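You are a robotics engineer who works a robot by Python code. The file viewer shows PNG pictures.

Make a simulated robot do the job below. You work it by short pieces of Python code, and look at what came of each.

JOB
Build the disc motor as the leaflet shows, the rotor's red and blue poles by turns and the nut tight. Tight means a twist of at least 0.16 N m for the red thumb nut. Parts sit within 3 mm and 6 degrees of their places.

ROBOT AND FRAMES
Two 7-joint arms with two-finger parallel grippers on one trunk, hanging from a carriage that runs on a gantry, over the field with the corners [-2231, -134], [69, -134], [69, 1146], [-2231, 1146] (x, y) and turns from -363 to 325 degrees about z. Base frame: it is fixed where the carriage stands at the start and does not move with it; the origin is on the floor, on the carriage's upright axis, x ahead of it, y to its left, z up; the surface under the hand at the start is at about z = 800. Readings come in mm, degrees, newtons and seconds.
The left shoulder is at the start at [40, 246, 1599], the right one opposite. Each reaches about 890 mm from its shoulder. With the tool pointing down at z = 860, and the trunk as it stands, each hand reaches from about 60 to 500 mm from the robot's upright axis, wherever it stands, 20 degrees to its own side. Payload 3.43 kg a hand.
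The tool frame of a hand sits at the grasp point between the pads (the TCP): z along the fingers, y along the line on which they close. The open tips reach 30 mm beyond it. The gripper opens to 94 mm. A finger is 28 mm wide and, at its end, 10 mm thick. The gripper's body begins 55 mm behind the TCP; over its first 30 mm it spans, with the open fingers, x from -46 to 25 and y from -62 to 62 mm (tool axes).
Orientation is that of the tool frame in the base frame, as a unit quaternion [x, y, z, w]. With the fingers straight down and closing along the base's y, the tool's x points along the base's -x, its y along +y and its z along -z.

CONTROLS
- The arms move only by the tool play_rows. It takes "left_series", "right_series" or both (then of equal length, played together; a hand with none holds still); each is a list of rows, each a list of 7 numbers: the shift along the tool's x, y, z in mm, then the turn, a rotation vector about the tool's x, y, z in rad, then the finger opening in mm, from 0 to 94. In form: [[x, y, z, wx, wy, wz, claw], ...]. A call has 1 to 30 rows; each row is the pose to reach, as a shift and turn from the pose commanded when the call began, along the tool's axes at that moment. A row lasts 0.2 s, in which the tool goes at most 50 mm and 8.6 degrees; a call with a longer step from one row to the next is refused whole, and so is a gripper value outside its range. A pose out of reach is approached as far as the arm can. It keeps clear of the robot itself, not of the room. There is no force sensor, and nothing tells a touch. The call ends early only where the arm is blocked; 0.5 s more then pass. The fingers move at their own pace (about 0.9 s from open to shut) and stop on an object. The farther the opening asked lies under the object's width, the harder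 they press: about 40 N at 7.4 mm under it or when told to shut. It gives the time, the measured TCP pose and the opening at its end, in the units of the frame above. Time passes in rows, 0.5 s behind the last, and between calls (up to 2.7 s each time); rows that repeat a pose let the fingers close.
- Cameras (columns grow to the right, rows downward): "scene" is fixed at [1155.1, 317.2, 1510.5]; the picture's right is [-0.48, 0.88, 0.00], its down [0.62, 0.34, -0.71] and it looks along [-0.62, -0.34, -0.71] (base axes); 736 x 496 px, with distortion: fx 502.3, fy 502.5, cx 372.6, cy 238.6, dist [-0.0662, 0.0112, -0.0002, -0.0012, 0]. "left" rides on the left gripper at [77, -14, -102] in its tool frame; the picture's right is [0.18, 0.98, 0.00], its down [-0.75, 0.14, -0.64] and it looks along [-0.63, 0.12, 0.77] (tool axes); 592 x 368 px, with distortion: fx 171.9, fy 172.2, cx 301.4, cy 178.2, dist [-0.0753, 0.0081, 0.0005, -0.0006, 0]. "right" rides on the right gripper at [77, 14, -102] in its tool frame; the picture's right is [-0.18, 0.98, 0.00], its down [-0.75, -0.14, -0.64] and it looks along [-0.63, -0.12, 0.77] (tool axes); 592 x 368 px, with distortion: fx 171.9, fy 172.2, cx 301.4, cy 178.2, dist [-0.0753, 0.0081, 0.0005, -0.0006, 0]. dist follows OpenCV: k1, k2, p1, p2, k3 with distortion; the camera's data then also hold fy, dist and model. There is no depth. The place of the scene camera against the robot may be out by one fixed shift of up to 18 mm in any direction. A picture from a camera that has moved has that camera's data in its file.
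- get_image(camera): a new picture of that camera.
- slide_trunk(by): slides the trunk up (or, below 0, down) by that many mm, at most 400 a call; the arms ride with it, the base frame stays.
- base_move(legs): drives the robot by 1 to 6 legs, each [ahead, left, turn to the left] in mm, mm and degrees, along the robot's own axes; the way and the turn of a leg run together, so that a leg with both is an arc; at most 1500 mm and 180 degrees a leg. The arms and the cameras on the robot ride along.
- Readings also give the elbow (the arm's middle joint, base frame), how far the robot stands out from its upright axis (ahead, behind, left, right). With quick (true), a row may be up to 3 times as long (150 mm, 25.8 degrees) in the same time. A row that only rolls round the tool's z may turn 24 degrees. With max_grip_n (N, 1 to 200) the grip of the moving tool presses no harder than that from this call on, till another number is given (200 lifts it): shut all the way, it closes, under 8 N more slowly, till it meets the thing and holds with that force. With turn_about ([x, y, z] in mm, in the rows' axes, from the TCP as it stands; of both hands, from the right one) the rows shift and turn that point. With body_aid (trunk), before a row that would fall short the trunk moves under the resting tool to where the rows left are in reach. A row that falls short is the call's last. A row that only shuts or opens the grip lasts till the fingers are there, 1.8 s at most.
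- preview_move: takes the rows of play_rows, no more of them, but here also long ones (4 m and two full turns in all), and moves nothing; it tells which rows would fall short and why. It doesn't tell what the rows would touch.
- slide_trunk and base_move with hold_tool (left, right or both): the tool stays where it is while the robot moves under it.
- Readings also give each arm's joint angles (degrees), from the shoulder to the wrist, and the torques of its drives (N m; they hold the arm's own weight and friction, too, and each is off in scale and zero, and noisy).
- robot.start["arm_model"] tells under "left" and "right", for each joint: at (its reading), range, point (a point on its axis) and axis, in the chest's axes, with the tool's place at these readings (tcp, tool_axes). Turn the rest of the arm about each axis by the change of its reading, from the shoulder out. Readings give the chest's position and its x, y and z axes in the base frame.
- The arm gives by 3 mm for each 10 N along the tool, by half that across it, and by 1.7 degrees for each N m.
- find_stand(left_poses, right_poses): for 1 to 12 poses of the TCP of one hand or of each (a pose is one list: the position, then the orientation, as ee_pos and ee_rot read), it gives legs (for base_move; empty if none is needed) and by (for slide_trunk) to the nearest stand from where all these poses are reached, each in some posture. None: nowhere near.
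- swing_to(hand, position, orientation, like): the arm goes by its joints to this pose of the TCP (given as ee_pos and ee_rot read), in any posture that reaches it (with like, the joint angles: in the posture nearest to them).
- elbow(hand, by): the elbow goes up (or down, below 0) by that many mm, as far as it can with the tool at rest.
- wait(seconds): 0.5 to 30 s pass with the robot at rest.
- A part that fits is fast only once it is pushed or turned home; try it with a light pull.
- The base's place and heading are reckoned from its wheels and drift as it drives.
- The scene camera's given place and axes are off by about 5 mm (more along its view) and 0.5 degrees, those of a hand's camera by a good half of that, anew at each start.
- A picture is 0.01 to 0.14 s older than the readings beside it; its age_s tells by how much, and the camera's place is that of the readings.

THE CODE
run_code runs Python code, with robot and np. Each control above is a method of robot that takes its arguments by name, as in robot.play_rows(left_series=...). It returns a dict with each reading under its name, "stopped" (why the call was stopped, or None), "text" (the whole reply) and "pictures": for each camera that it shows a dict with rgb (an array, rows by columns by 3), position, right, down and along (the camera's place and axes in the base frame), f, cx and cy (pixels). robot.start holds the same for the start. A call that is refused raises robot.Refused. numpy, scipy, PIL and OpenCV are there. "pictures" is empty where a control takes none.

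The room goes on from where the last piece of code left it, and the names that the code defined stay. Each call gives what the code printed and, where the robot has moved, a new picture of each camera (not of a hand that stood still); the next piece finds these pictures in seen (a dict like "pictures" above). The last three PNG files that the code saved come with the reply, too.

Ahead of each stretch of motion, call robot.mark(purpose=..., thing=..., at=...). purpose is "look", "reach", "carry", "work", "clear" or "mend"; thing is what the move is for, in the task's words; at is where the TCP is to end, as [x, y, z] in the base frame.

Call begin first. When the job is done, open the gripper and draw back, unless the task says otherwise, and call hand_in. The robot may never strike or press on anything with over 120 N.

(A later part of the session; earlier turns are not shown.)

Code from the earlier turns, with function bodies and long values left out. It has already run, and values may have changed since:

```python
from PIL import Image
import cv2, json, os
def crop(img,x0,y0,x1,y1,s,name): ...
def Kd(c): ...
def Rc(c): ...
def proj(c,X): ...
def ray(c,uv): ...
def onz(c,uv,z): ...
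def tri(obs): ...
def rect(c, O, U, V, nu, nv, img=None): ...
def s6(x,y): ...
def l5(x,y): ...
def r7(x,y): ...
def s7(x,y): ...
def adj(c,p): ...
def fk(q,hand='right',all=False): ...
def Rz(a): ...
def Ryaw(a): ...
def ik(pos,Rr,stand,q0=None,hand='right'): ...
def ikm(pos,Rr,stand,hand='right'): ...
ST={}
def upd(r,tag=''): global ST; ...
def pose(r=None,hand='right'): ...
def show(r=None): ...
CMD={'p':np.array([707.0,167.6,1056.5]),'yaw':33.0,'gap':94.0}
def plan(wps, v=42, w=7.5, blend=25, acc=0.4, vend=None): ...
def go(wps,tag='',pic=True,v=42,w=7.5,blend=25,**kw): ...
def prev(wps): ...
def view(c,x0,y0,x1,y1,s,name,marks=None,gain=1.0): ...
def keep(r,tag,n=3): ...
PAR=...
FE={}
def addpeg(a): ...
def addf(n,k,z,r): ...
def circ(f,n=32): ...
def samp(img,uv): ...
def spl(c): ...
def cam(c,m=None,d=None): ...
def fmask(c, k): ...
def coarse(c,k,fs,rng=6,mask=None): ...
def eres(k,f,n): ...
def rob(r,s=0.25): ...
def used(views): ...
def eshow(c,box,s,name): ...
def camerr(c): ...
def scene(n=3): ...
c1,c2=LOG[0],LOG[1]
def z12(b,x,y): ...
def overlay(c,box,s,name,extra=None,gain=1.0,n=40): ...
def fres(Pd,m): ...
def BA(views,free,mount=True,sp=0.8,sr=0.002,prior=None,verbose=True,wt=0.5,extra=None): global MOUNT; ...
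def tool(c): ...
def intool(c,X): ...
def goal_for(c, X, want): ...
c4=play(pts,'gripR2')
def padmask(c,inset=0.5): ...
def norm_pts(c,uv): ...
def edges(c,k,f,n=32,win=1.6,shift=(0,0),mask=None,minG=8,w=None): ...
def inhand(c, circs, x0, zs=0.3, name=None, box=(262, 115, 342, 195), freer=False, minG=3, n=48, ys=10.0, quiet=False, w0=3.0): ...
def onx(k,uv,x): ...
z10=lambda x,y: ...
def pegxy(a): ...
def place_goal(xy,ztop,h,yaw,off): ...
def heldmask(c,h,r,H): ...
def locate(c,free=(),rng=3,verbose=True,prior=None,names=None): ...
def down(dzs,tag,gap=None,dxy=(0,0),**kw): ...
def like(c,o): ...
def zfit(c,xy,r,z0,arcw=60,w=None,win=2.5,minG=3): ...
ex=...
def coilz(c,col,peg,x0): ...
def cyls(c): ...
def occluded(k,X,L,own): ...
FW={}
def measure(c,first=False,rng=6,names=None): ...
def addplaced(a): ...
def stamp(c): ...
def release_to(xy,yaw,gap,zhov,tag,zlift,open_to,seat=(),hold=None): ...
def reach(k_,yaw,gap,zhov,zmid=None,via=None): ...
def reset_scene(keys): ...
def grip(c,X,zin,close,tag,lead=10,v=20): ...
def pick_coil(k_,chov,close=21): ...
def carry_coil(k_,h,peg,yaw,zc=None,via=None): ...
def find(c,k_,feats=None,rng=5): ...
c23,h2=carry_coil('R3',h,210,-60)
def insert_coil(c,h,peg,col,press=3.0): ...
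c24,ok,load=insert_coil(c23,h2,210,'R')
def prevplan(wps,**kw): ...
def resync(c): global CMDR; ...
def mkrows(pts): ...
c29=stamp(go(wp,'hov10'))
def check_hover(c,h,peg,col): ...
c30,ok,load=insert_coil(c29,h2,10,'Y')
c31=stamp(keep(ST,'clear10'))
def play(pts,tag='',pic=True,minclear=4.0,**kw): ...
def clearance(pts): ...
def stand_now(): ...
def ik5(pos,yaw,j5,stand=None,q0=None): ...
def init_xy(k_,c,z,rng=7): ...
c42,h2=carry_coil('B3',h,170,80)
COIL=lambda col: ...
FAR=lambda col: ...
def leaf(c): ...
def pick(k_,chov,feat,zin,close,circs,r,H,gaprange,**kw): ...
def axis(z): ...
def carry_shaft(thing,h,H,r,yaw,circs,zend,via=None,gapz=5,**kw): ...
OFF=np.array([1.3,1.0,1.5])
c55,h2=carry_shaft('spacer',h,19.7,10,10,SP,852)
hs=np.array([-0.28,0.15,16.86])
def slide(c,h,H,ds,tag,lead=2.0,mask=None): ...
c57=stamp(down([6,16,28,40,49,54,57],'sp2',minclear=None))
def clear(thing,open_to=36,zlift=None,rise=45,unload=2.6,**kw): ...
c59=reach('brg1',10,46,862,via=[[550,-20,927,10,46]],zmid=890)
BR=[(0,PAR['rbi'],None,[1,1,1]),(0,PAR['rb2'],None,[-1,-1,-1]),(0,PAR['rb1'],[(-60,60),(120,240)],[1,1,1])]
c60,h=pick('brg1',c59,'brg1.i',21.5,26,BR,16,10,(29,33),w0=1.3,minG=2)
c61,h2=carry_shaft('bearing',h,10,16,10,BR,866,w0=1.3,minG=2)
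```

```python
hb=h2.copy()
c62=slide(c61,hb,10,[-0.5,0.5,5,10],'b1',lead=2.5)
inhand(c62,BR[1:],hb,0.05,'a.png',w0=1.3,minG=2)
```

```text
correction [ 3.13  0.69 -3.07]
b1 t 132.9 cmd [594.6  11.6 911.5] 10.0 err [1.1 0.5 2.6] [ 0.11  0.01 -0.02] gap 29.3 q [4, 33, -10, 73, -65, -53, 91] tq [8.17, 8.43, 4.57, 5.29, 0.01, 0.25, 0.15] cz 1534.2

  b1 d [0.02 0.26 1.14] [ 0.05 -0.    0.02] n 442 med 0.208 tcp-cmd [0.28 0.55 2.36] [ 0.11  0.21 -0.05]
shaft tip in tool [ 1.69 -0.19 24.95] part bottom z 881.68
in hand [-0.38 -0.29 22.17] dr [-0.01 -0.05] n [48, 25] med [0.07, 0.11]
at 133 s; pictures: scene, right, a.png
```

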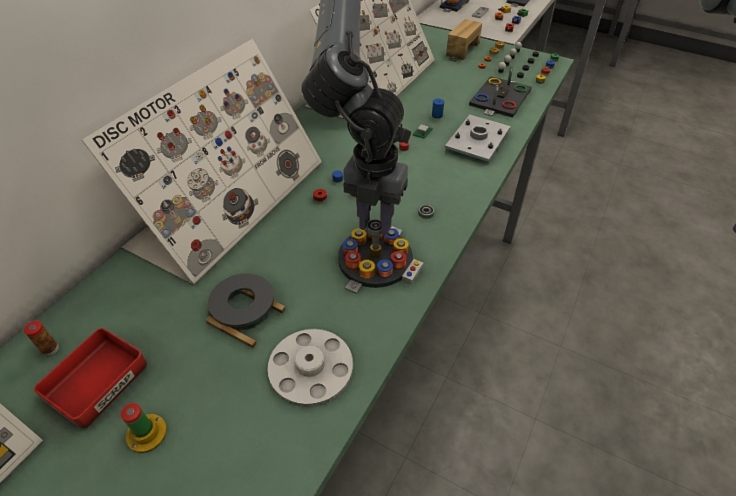

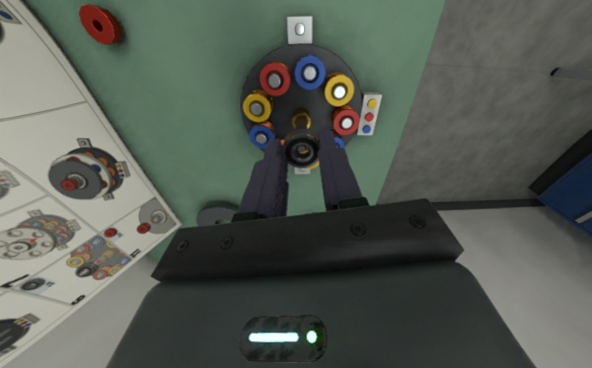

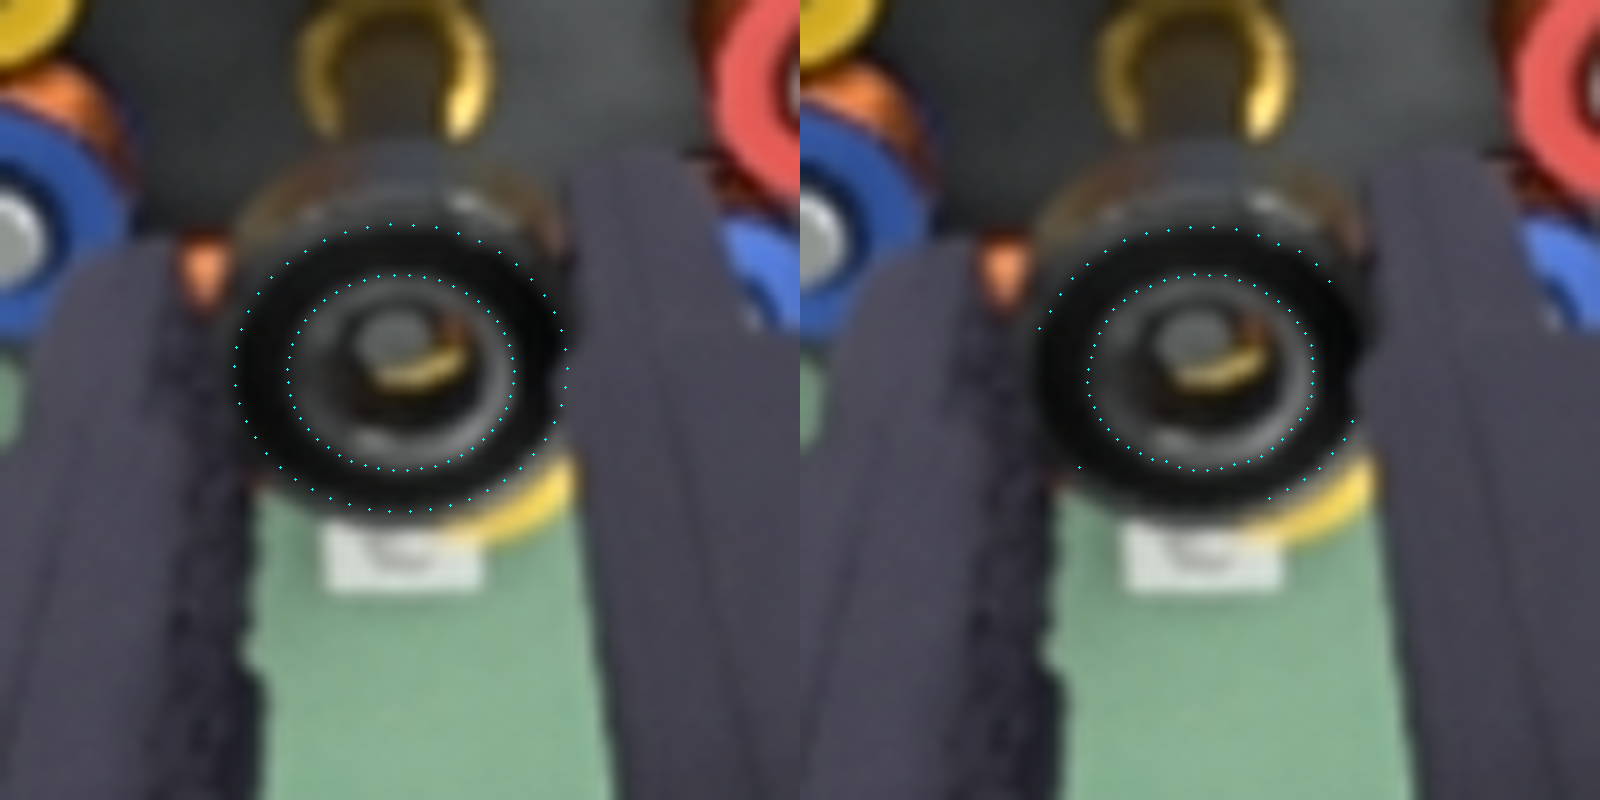

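```python
c63=stamp(down([1.5,4,7,11],'b2',dxy=(-2.5,-0.1),minclear=None)); c63['extra_mask']=c61['extra_mask']
locate(c63); print('shaft tip in tool',intool(c63,axis(PAR['zs'])).round(2),'part bottom z',(tool(c63)[0][2]-hb[2]-10).round(2))
inhand(c63,[(0,PAR['rb2'],[(-100,100)],[-1,-1,-1]),BR[2]],hb,0.05,'a.png',w0=1.3,minG=2)
```

```text
b2 t 134.2 cmd [592.1  11.5 900.5] 10.0 err [ 2.2 -0.2  1. ] [ 0.1   0.12 -0.02] gap 29.3 q [5, 32, -11, 71, -62, -52, 89] tq [8.2, 7.9, 4.51, 5.74, 0.12, 0.26, 0.17] cz 1534.2

  b2 d [ 0.58 -0.04  0.57] [ 0.02 -0.07  0.04] n 396 med 0.225 tcp-cmd [1.33 0.49 1.13] [ 0.15  0.11 -0.06]
shaft tip in tool [ 0.29 -0.26 12.72] part bottom z 869.45
in hand [-0.42 -0.31 22.17] dr [ 0.04 -0.05] n [27, 31] med [0.13, 0.1]
at 134 s; pictures: scene, right, a.png
```

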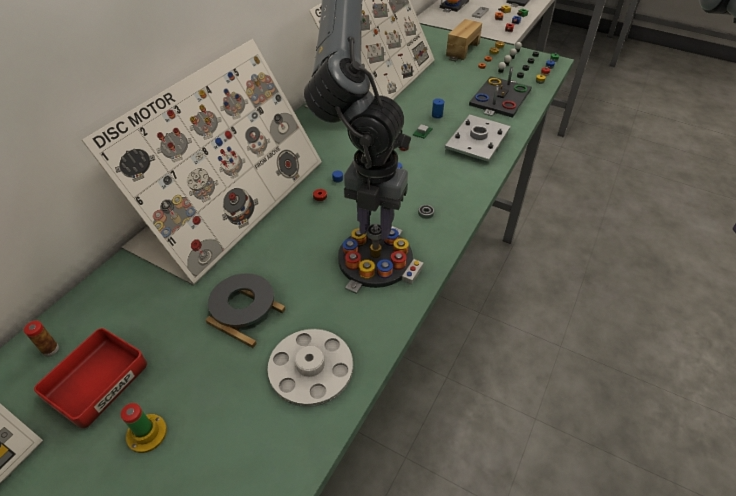

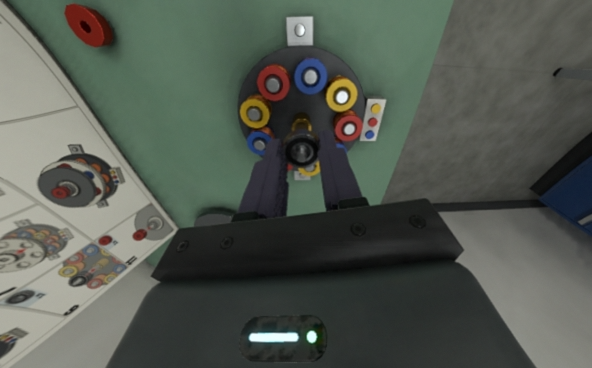

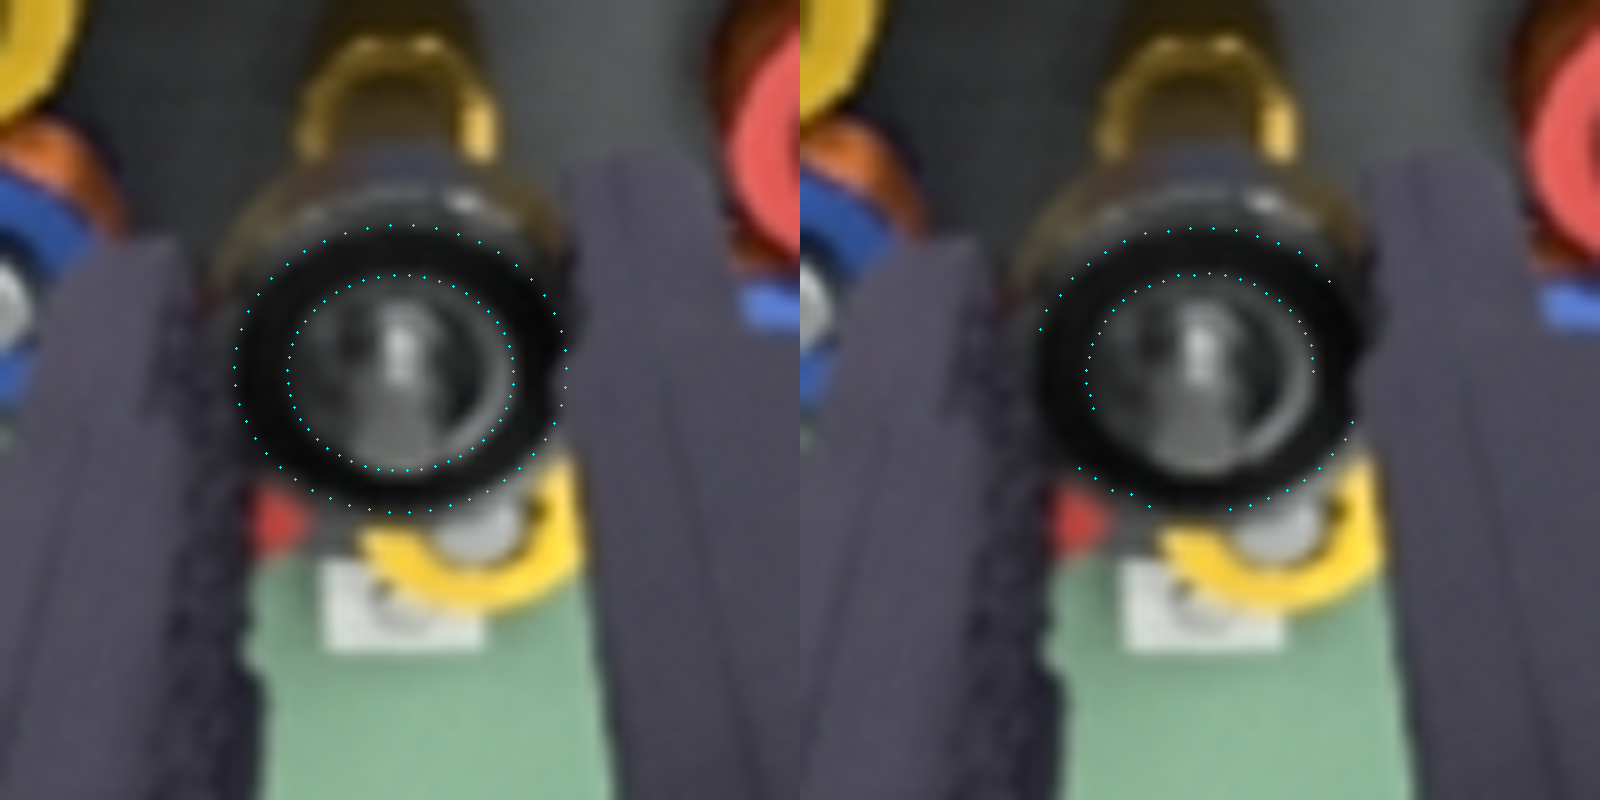

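```python
robot.mark(purpose='work',thing='bearing',at=[PAR['ax'],PAR['ay'],866])
c64=stamp(down([5,14,24,31,35,38],'b3',dxy=(-0.7,0),minclear=None)); c64['extra_mask']=c61['extra_mask']
locate(c64); print('shaft tip in tool',intool(c64,axis(PAR['zs'])).round(2),'part bottom z',(tool(c64)[0][2]-hb[2]-10).round(2))
inhand(c64,[(0,PAR['rb2'],[(-100,100)],[-1,-1,-1]),BR[2]],hb,0.05,'a.png',w0=1.3,minG=2)
```

```text
b3 t 135.6 cmd [591.4  11.5 862.5] 10.0 err [ 2.6 -1.   5.3] [ 0.22  0.13 -0.02] gap 29.3 q [6, 31, -15, 64, -53, -48, 82] tq [6.68, 7.17, 3.6, 2.39, 0.72, 0.12, 0.13] cz 1534.5

  b3 d [-0.8   0.34 -0.2 ] [ 0.05  0.03 -0.01] n 345 med 0.246 tcp-cmd [ 1.49 -0.06  3.95] [ 0.26  0.2  -0.03]
shaft tip in tool [ -0.25   0.35 -22.46] part bottom z 834.27
in hand [-0.44 -0.29 22.17] dr [ 0.02 -0.03] n [27, 27] med [0.05, 0.09]
at 136 s; pictures: scene, right, a.png
```

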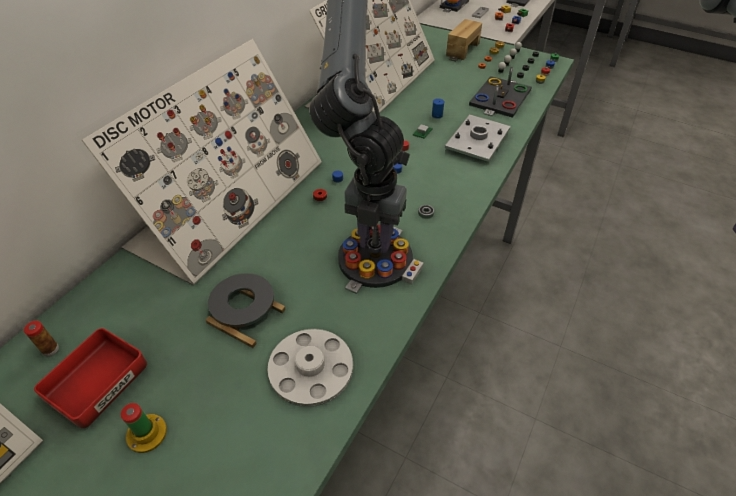

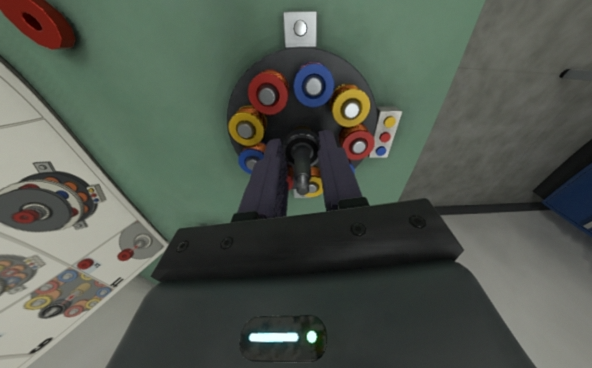

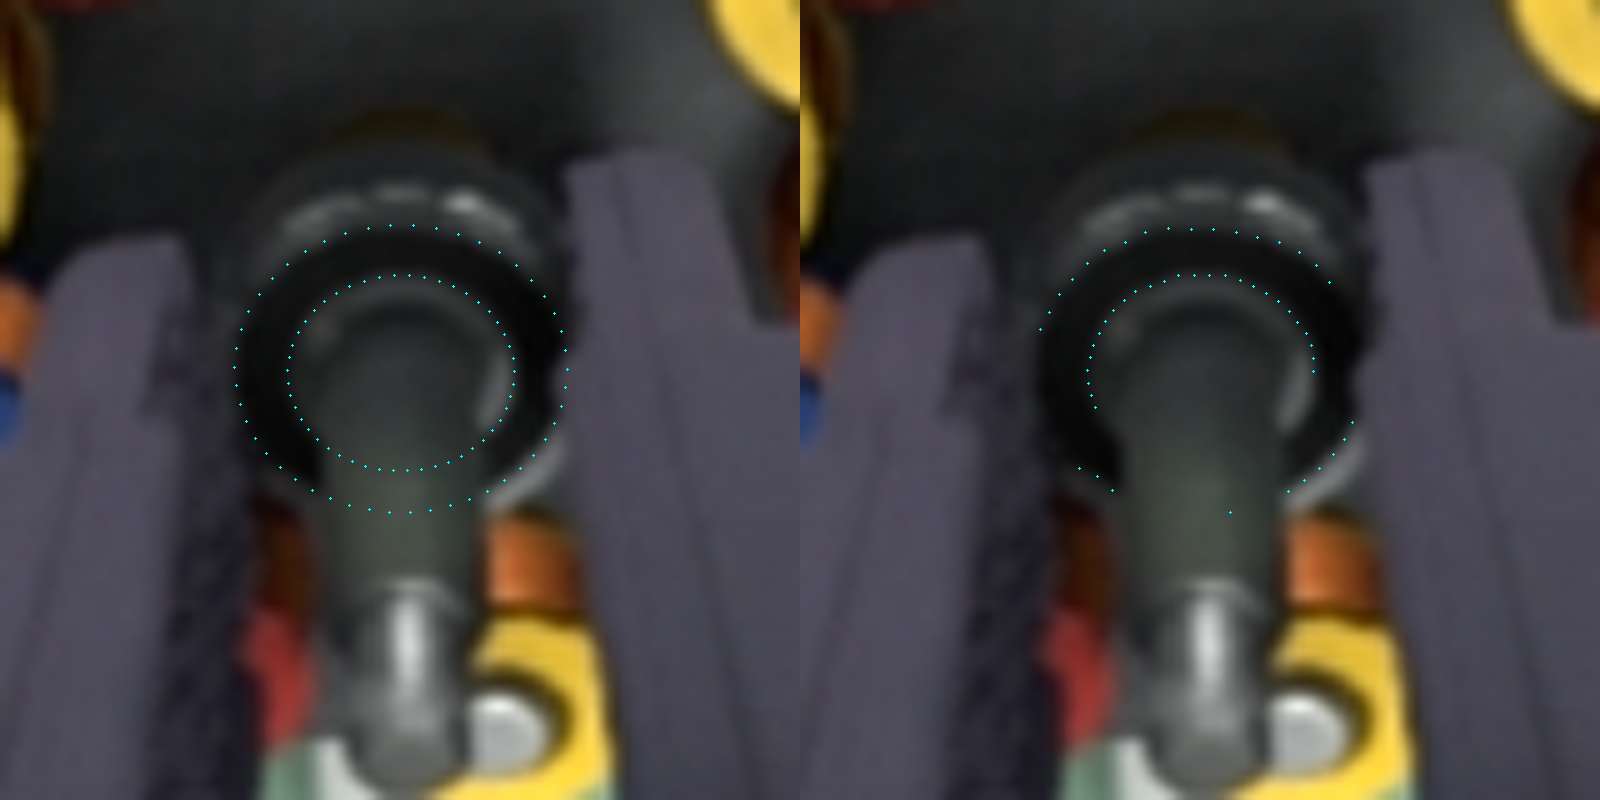

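```python
HELD=None
clear('bearing',open_to=39,zlift=927,unload=2.2,minclear=None)
c65=stamp(keep(ST,'brg on')); locate(c65)
PAR.update(rra=47.,Rk=48.,rk=12.3,rhub=20.5,rrh=6.3,zr=828.)
for j in range(6):
    FE['rotor.k%d'%j]=lambda P,j=j:(P['rotorx']+P['Rk']*np.cos(np.radians(P['rra']+60*j)),P['rotory']+P['Rk']*np.sin(np.radians(P['rra']+60*j)),P['zrd'],P['rk'])
    FW['rotor.k%d'%j]=[1,1,1]
addf('rotor.h','rotor','zr','rhub'); FW['rotor.i']=[1,1,1]; FW['rotor.h']=[-1,-1,-1]; FW['rotor.o']=[-1,-1,-1]
overlay(c29,(420,30,590,180),8,'a.png'); overlay(c31,(400,30,540,160),9,'b.png')
```

```text
clear t 137.7 cmd [591.4  11.5 927. ] 10.0 err [2.9 2.9 1.3] [ 0.22  0.13 -0.02] gap 39.2 q [4, 32, -8, 75, -69, -54, 94] tq [8.26, 7.7, 4.16, 5.4, -0.08, 0.24, 0.14] cz 1534.2

  brg on d [-1.22 -0.73 -0.29] [ 0.02  0.04 -0.09] n 521 med 0.218 tcp-cmd [2.64 2.08 0.92] [ 0.23  0.22 -0.12]
at 138 s; pictures: scene, right, a.png, b.png
```

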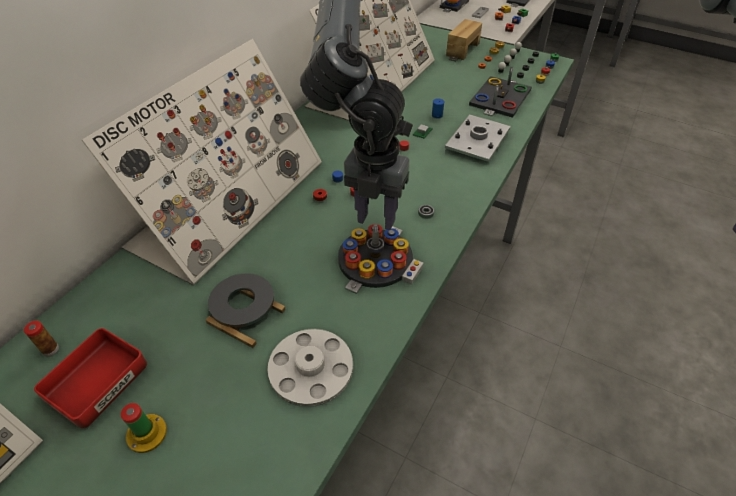

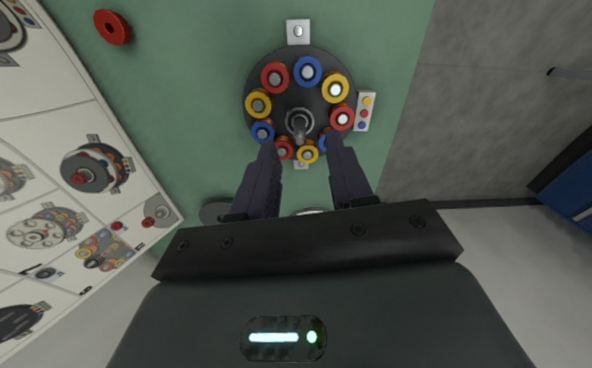

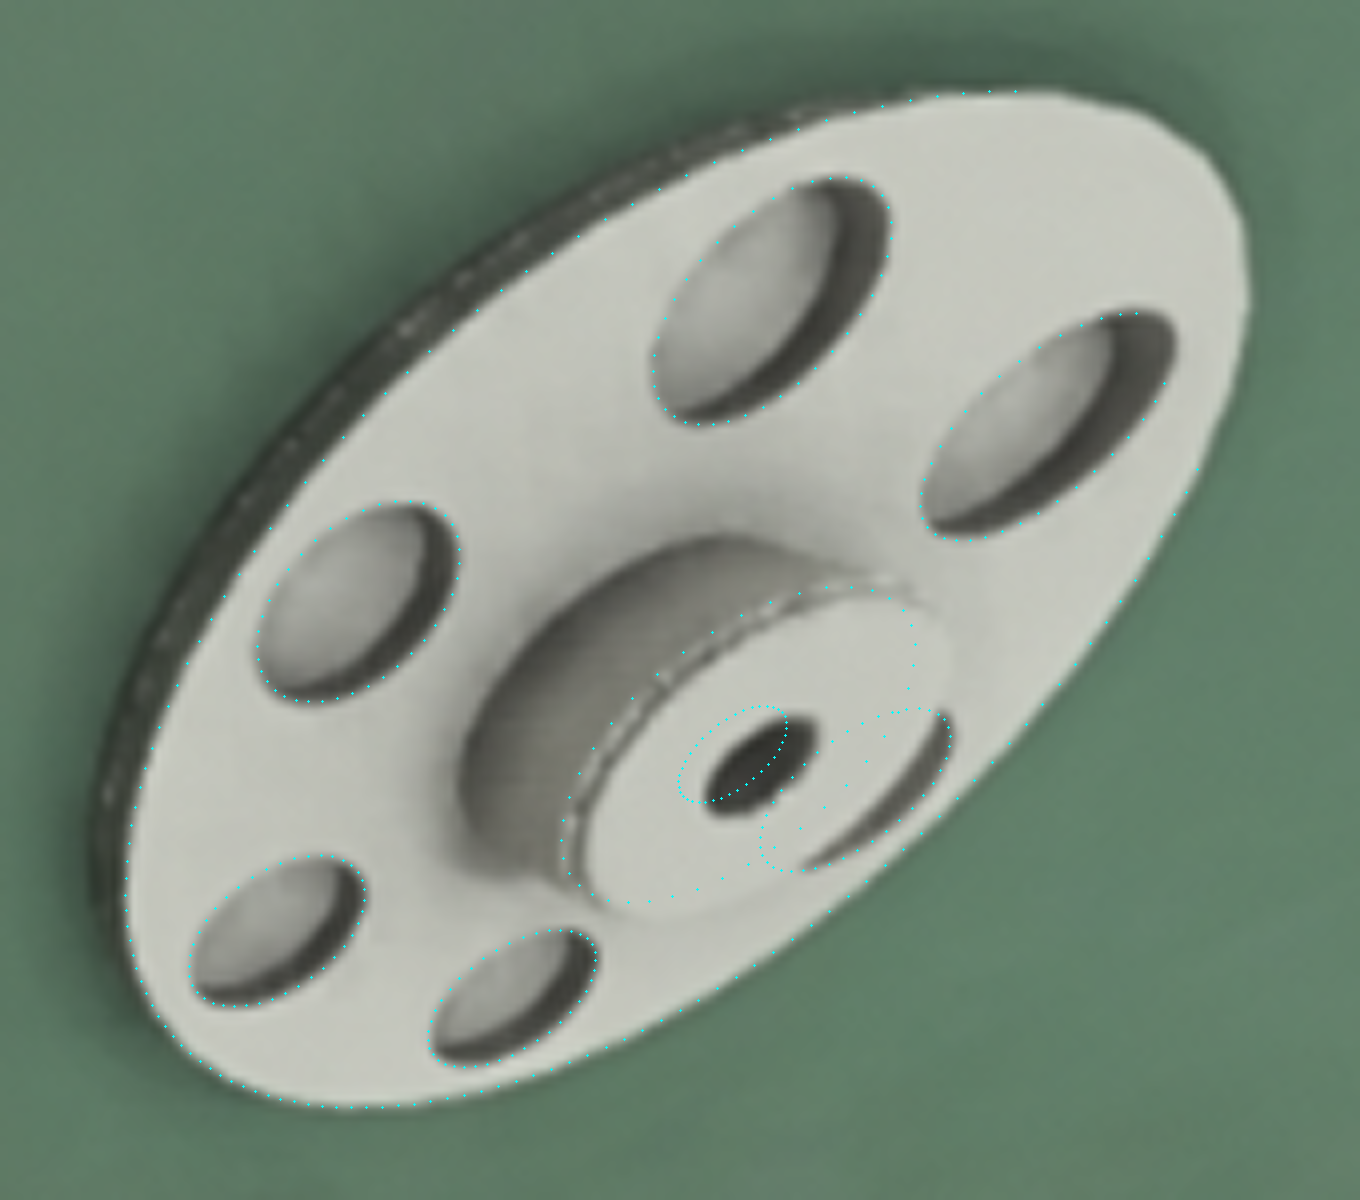

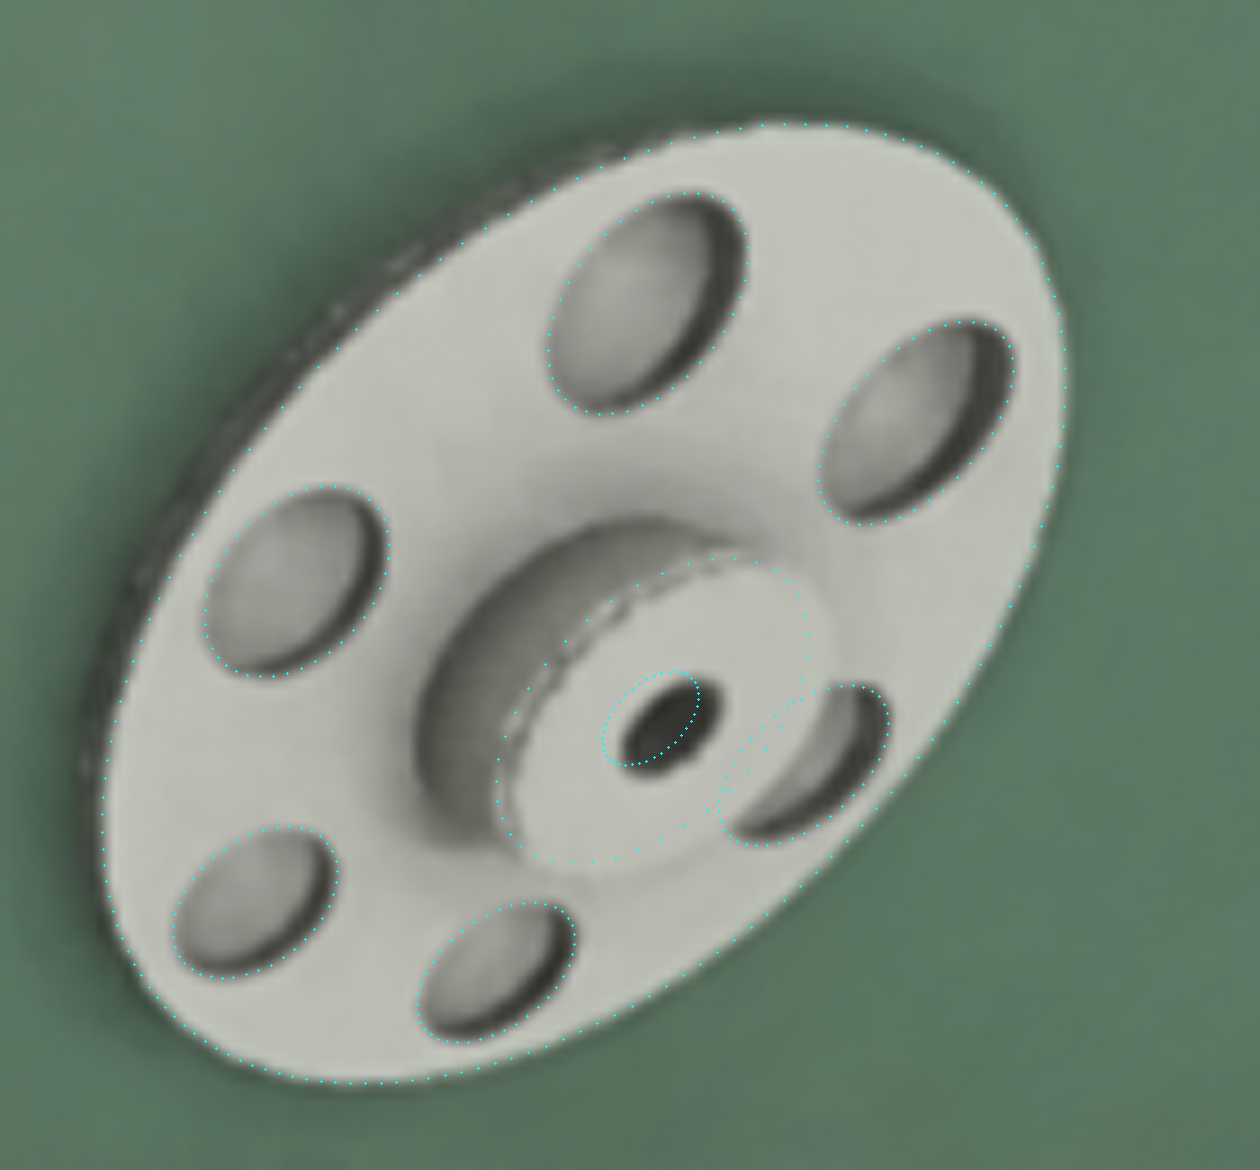

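```python
PAR['zr']=832.
RN=[n for n in FE if n.startswith('rotor.')]
rv=[c29,c30,c31,c23,c24,c42]
for a in rv:
    a['have']=set(a['have'])|set(RN); a['skip']=set(a['skip'])|{'rotor.h'}
    if a in (c30,c24): pass
for it in range(2):
    for a in rv: measure(a,it==0,0)
    BA(rv,['rotorx','rotory','zr','rrh','zrd','rrd','rra','Rk','rk'],mount=False,verbose=it==1)
for a in (c29,c31,c23):
    print(a['tag'],'rotor bottom',zfit(a,[PAR['rotorx'],PAR['rotory']],PAR['rrd'],804,40,w=[0,1,0]))
    k=cam(a); e=edges(a,k,(PAR['rotorx'],PAR['rotory'],PAR['zrd'],21),72,win=2.5,w=[1,1,1],minG=3)
    a0=np.degrees(np.arctan2(*(k['position'][:2]-[PAR['rotorx'],PAR['rotory']])[::-1])); ok=np.abs((e['idx']*5-a0+180)%360-180)<80
    X=onz(k,e['uv'][ok],PAR['zrd']); print('hub r',np.median(np.hypot(X[:,0]-PAR['rotorx'],X[:,1]-PAR['rotory'])))
ex=[(*FE['rotor.k%d'%j](PAR)[:2],PAR['zrd']-6,PAR['rk']) for j in range(6)]+[(PAR['rotorx'],PAR['rotory'],z,21) for z in(PAR['zrd'],PAR['zr'])]
overlay(c29,(420,30,590,180),8,'a.png',ex)
ex=[(PAR['ringx'],PAR['ringy'],PAR['zri']-6,r) for r in(PAR['rio'],PAR['rii'])]
overlay(c4,(60,0,290,200),6,'b.png',ex,gain=1.8); overlay(c2,(90,60,250,210),8,'c.png',ex,gain=1.8)
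```

```text
Traceback (most recent call last):
  File "code72", line 7, in <module>
    if a in (c30,c24): pass
       ^^^^^^^^^^^^^^
ValueError: The truth value of an array with more than one element is ambiguous. Use a.any() or a.all()
at 138 s; pictures: none, as the robot has not moved
```

```python
for a in rv:
    a['have']=set(a['have'])|set(RN); a['skip']=set(a['skip'])|{'rotor.h'}
for it in range(2):
    for a in rv: measure(a,it==0,0)
    BA(rv,['rotorx','rotory','zr','rrh','zrd','rrd','rra','Rk','rk'],mount=False,verbose=it==1)
for a in (c29,c31,c23):
    print(a['tag'],'rotor bottom',zfit(a,[PAR['rotorx'],PAR['rotory']],PAR['rrd'],804,40,w=[0,1,0]))
    k=cam(a); e=edges(a,k,(PAR['rotorx'],PAR['rotory'],PAR['zrd'],21),72,win=2.5,w=[1,1,1],minG=3)
    a0=np.degrees(np.arctan2(*(k['position'][:2]-[PAR['rotorx'],PAR['rotory']])[::-1])); ok=np.abs((e['idx']*5-a0+180)%360-180)<80
    X=onz(k,e['uv'][ok],PAR['zrd']); print('hub r',np.median(np.hypot(X[:,0]-PAR['rotorx'],X[:,1]-PAR['rotory'])))
ex=[(*FE['rotor.k%d'%j](PAR)[:2],PAR['zrd']-6,PAR['rk']) for j in range(6)]+[(PAR['rotorx'],PAR['rotory'],z,21) for z in(PAR['zrd'],PAR['zr'])]
overlay(c29,(420,30,590,180),8,'a.png',ex)
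ex=[(PAR['ringx'],PAR['ringy'],PAR['zri']-6,r) for r in(PAR['rio'],PAR['rii'])]
locate(c4,verbose=False)
overlay(c4,(60,0,290,200),6,'b.png',ex,gain=1.8); overlay(c2,(90,60,250,210),8,'c.png',ex,gain=1.8)
```

```text
rotorx=846.19(0.34) rotory=36.23(0.08) zr=831.73(0.20) rrh=6.35(0.06) zrd=811.91(0.22) rrd=66.14(0.10) rra=47.43(0.04) Rk=48.11(0.08) rk=12.24(0.03)
  hov10 d [-0.27  0.12  0.1 ] [ 0.02  0.06 -0.03] n 813 med 0.176 tcp-cmd [-0.06 -0.68  0.88] [-0.05  0.03  0.12]
  seat10 d [-0.01  1.29 -1.03] [ 0.03  0.   -0.08] n 530 med 0.166 tcp-cmd [0.55 0.25 3.02] [-0.13 -0.01  0.19]
  clear10 d [0.14 0.12 0.27] [-0.01  0.07  0.03] n 1010 med 0.171 tcp-cmd [1.63 1.32 0.41] [-0.17  0.    0.16]
  hov210 d [-0.59 -0.36 -0.74] [-0.05  0.09 -0.01] n 1011 med 0.18 tcp-cmd [ 1.23 -0.16 -0.91] [-0.02 -0.    0.08]
  seat210 d [-1.18 -0.26  0.21] [-0.07 -0.05 -0.05] n 477 med 0.183 tcp-cmd [0.7  0.31 1.75] [-0.06 -0.2  -0.02]
  hov170 d [ 0.92 -0.86 -0.73] [ 0.06  0.12 -0.06] n 505 med 0.21 tcp-cmd [ 0.74 -1.27  0.15] [-0.06  0.24 -0.18]
hov10 rotor bottom (np.float64(802.27), 44)
hub r 21.535036289315773
clear10 rotor bottom (np.float64(801.78), 41)
hub r 21.638194367994128
hov210 rotor bottom (np.float64(802.24), 45)
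hub r 21.49887331775849
at 138 s; pictures: a.png, b.png, c.png
```

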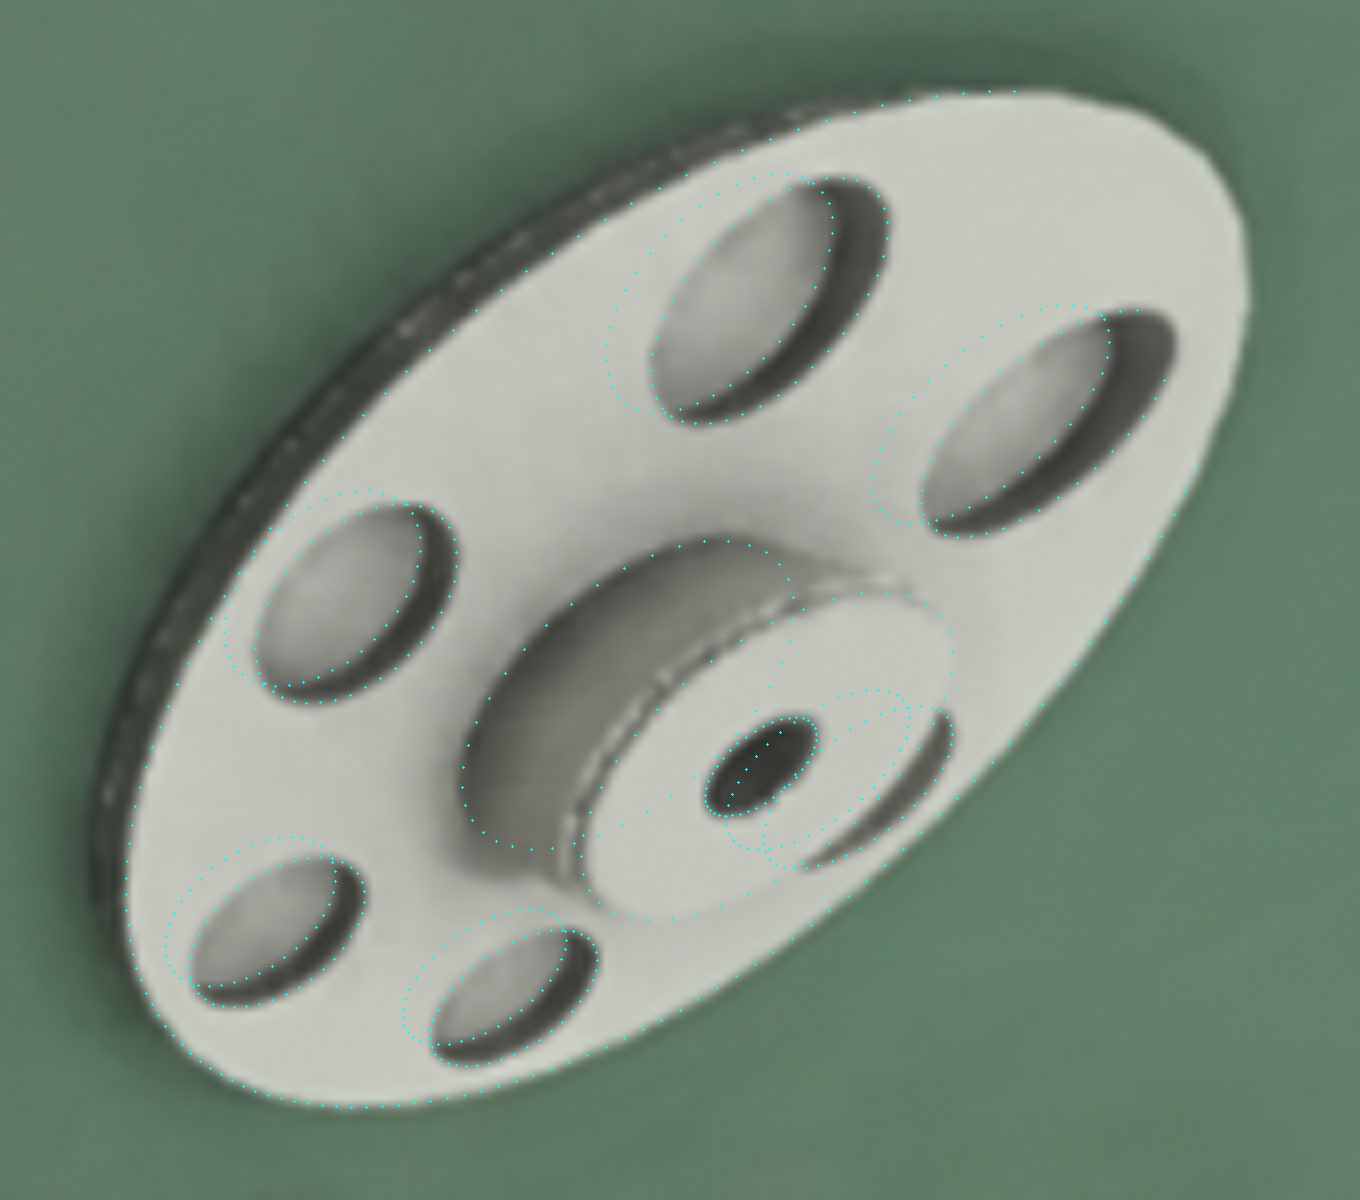

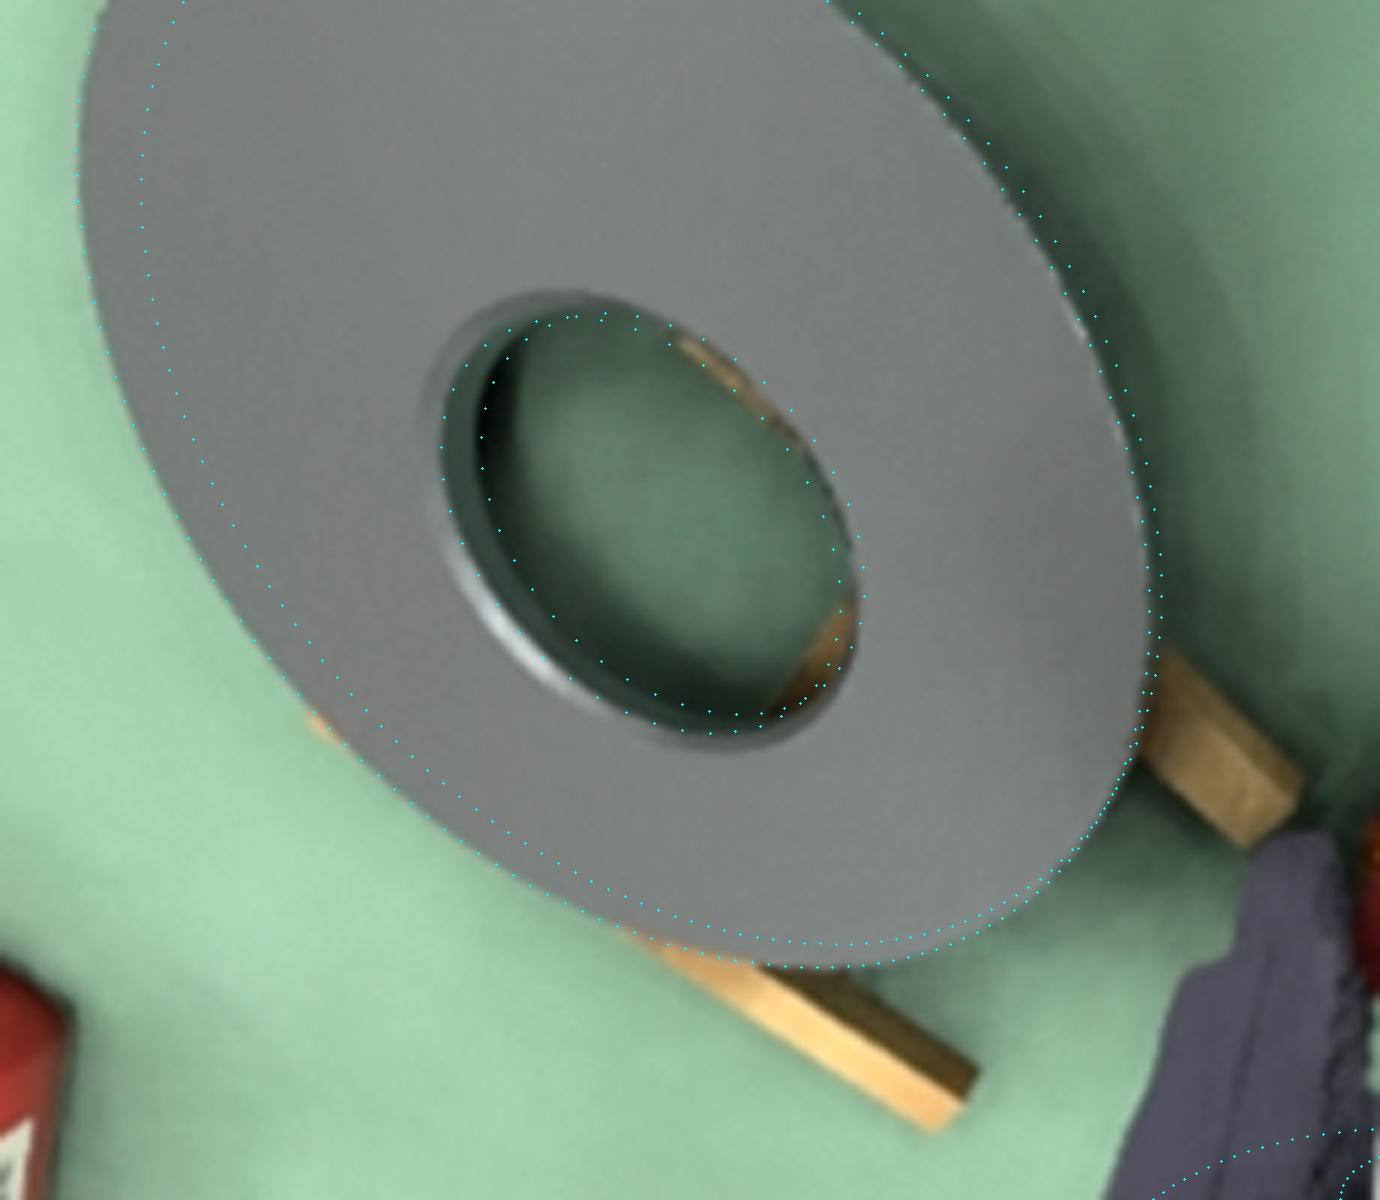

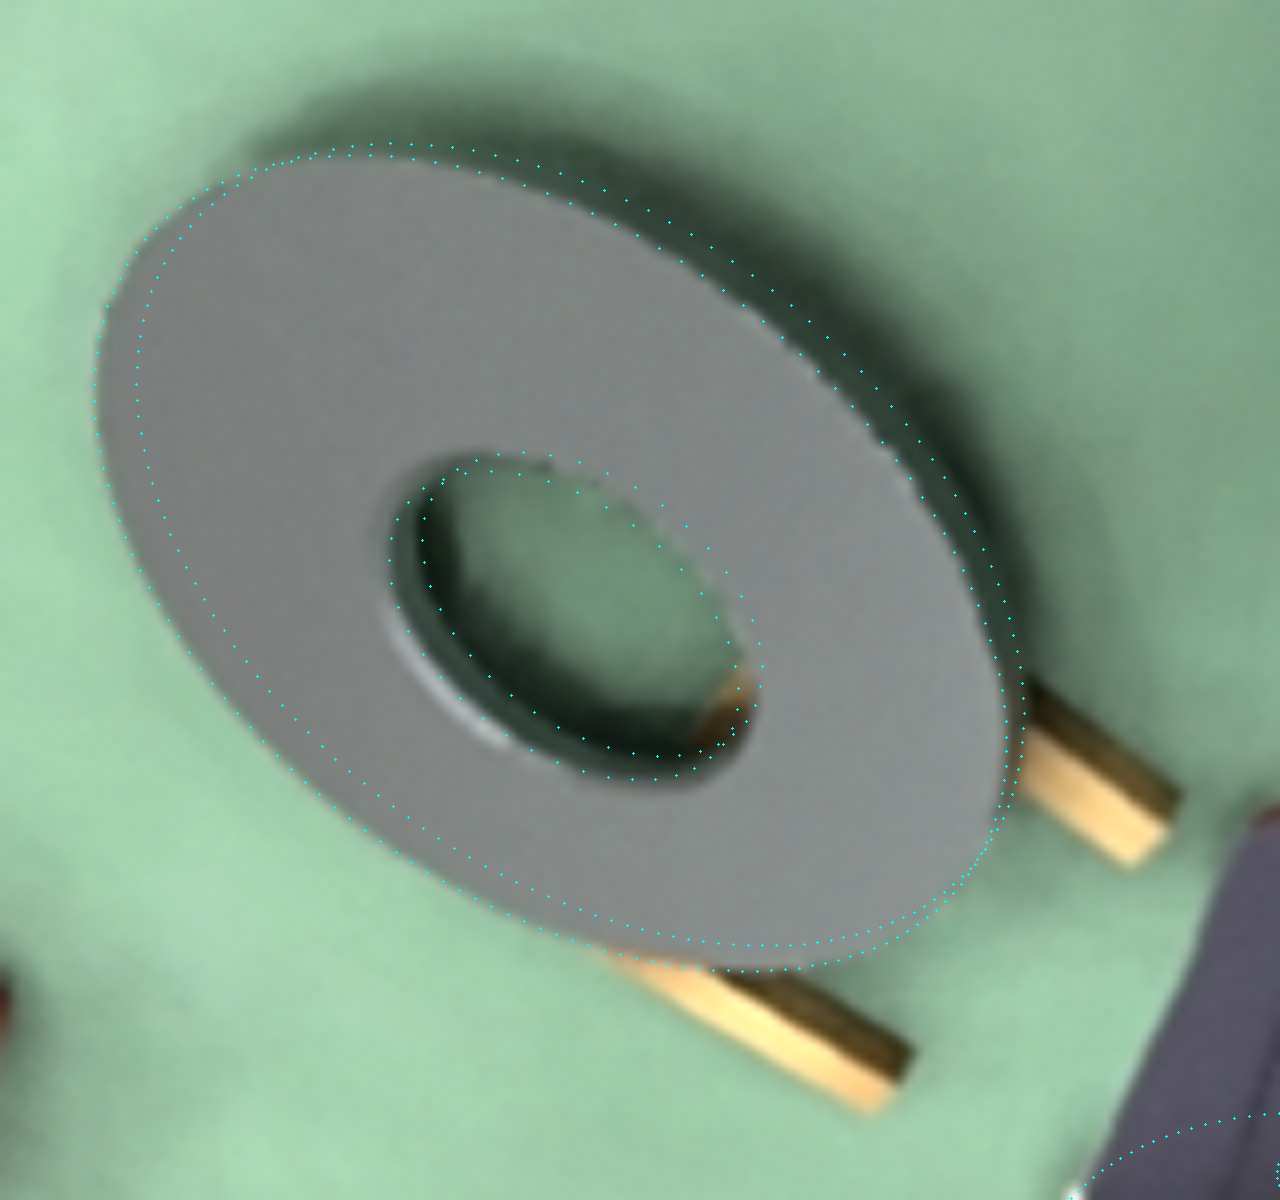

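```python
import inspect
names=['upd','show','plan','go','play','prev','down','resync','keep','stamp','locate','find','measure','tool','intool','goal_for','place_goal','reach','grip','pick','inhand','heldmask','carry_shaft','slide','axis','clear','overlay','view','scene','addf','BA','used','zfit','onz','proj','cam']
s=scene(); 
Image.fromarray(cv2.resize(np.clip(s['img'],0,255).astype(np.uint8),None,fx=2,fy=2,interpolation=cv2.INTER_CUBIC)).save('a.png')
g=robot.get_image(camera='right')['pictures']['right']
Image.fromarray(cv2.resize(g['rgb'],None,fx=2,fy=2,interpolation=cv2.INTER_CUBIC)).save('b.png')
print({k:round(float(v),2) for k,v in PAR.items()})
show()
```

```text
{'ax': 593.18, 'ay': 11.74, 'dl': 0.02, 'Rp': 47.92, 'zp': 836.92, 'rp': 5.44, 'zb': 813.21, 'rb': 69.9, 'zs': 888.9, 'rs': 3.5, 'zc': 822.11, 'rco': 13.91, 'rci': 7.4, 'zm': 817.52, 'rm': 11.66, 'zbr': 812.38, 'rbr': 15.81, 'zt': 817.82, 'rt': 5.27, 'Rt': 77.83, 'dt': 14.97, 'zr': 831.73, 'rrh': 6.35, 'zrd': 811.91, 'rrd': 66.14, 'zri': 819.67, 'rio': 56.06, 'rii': 21.67, 'zn': 815.94, 'rn': 14.41, 'rni': 3.86, 'zsp': 822.01, 'rsp': 9.82, 'rspi': 6.37, 'R1x': 509.05, 'R1y': 63.41, 'R2x': 769.18, 'R2y': -41.75, 'R3x': 254.38, 'R3y': 74.28, 'Y1x': 441.08, 'Y1y': -34.81, 'Y2x': 362.39, 'Y2y': -17.36, 'Y3x': 346.2, 'Y3y': 68.88, 'B1x': 552.65, 'B1y': -123.67, 'B2x': 656.36, 'B2y': 113.54, 'B3x': 373.72, 'B3y': -199.73, 'spacerx': 606.46, 'spacery': -109.88, 'brg1x': 509.46, 'brg1y': -52.37, 'brg2x': 430.35, 'brg2y': 41.73, 'nutx': 496.78, 'nuty': -176.03, 'mr1x': 446.9, 'mr1y': -117.5, 'mr2x': 293.49, 'mr2y': -153.54, 'mr3x': 245.06, 'mr3y': -102.92, 'mb1x': 423.66, 'mb1y': -177.38, 'mb2x': 372.87, 'mb2y': -136.88, 'mb3x': 331.04, 'mb3y': -78.09, 'rotorx': 846.19, 'rotory': 36.23, 'ringx': 801.17, 'ringy':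 -137.38, 'fz': 25.73, 'fw': 13.37, 'fg': 0.67, 'zcp': 834.33, 'C330x': 634.04, 'C330y': -11.89, 'C90x': 593.59, 'C90y': 59.64, 'C210x': 551.33, 'C210y': -12.16, 'C10x': 640.49, 'C10y': 20.53, 'C250x': 577.28, 'C250y': -33.29, 'C130x': 562.26, 'C130y': 48.6, 'rb1': 13.37, 'rb2': 9.11, 'rbi': 6.69, 'C170x': 545.98, 'C170y': 20.05, 'C290x': 609.59, 'C290y': -33.28, 'C50x': 623.97, 'C50y': 48.47, 'rra': 47.43, 'Rk': 48.11, 'rk': 12.24, 'rhub': 20.5}
t 137.7 tcp [594.3  14.4 928.3] yaw/tilt [9.98 0.13 0.22] gap 39.2 q [4.2, 32.4, -7.6, 75.3, -68.7, -54.3, 93.8] tq [8.26, 7.7, 4.16, 5.4, -0.08, 0.24, 0.14] elbow [370.5, -174.8, 1248.9] chest [60.4, 131.0, 1534.2]
at 138 s; pictures: a.png, b.png
```

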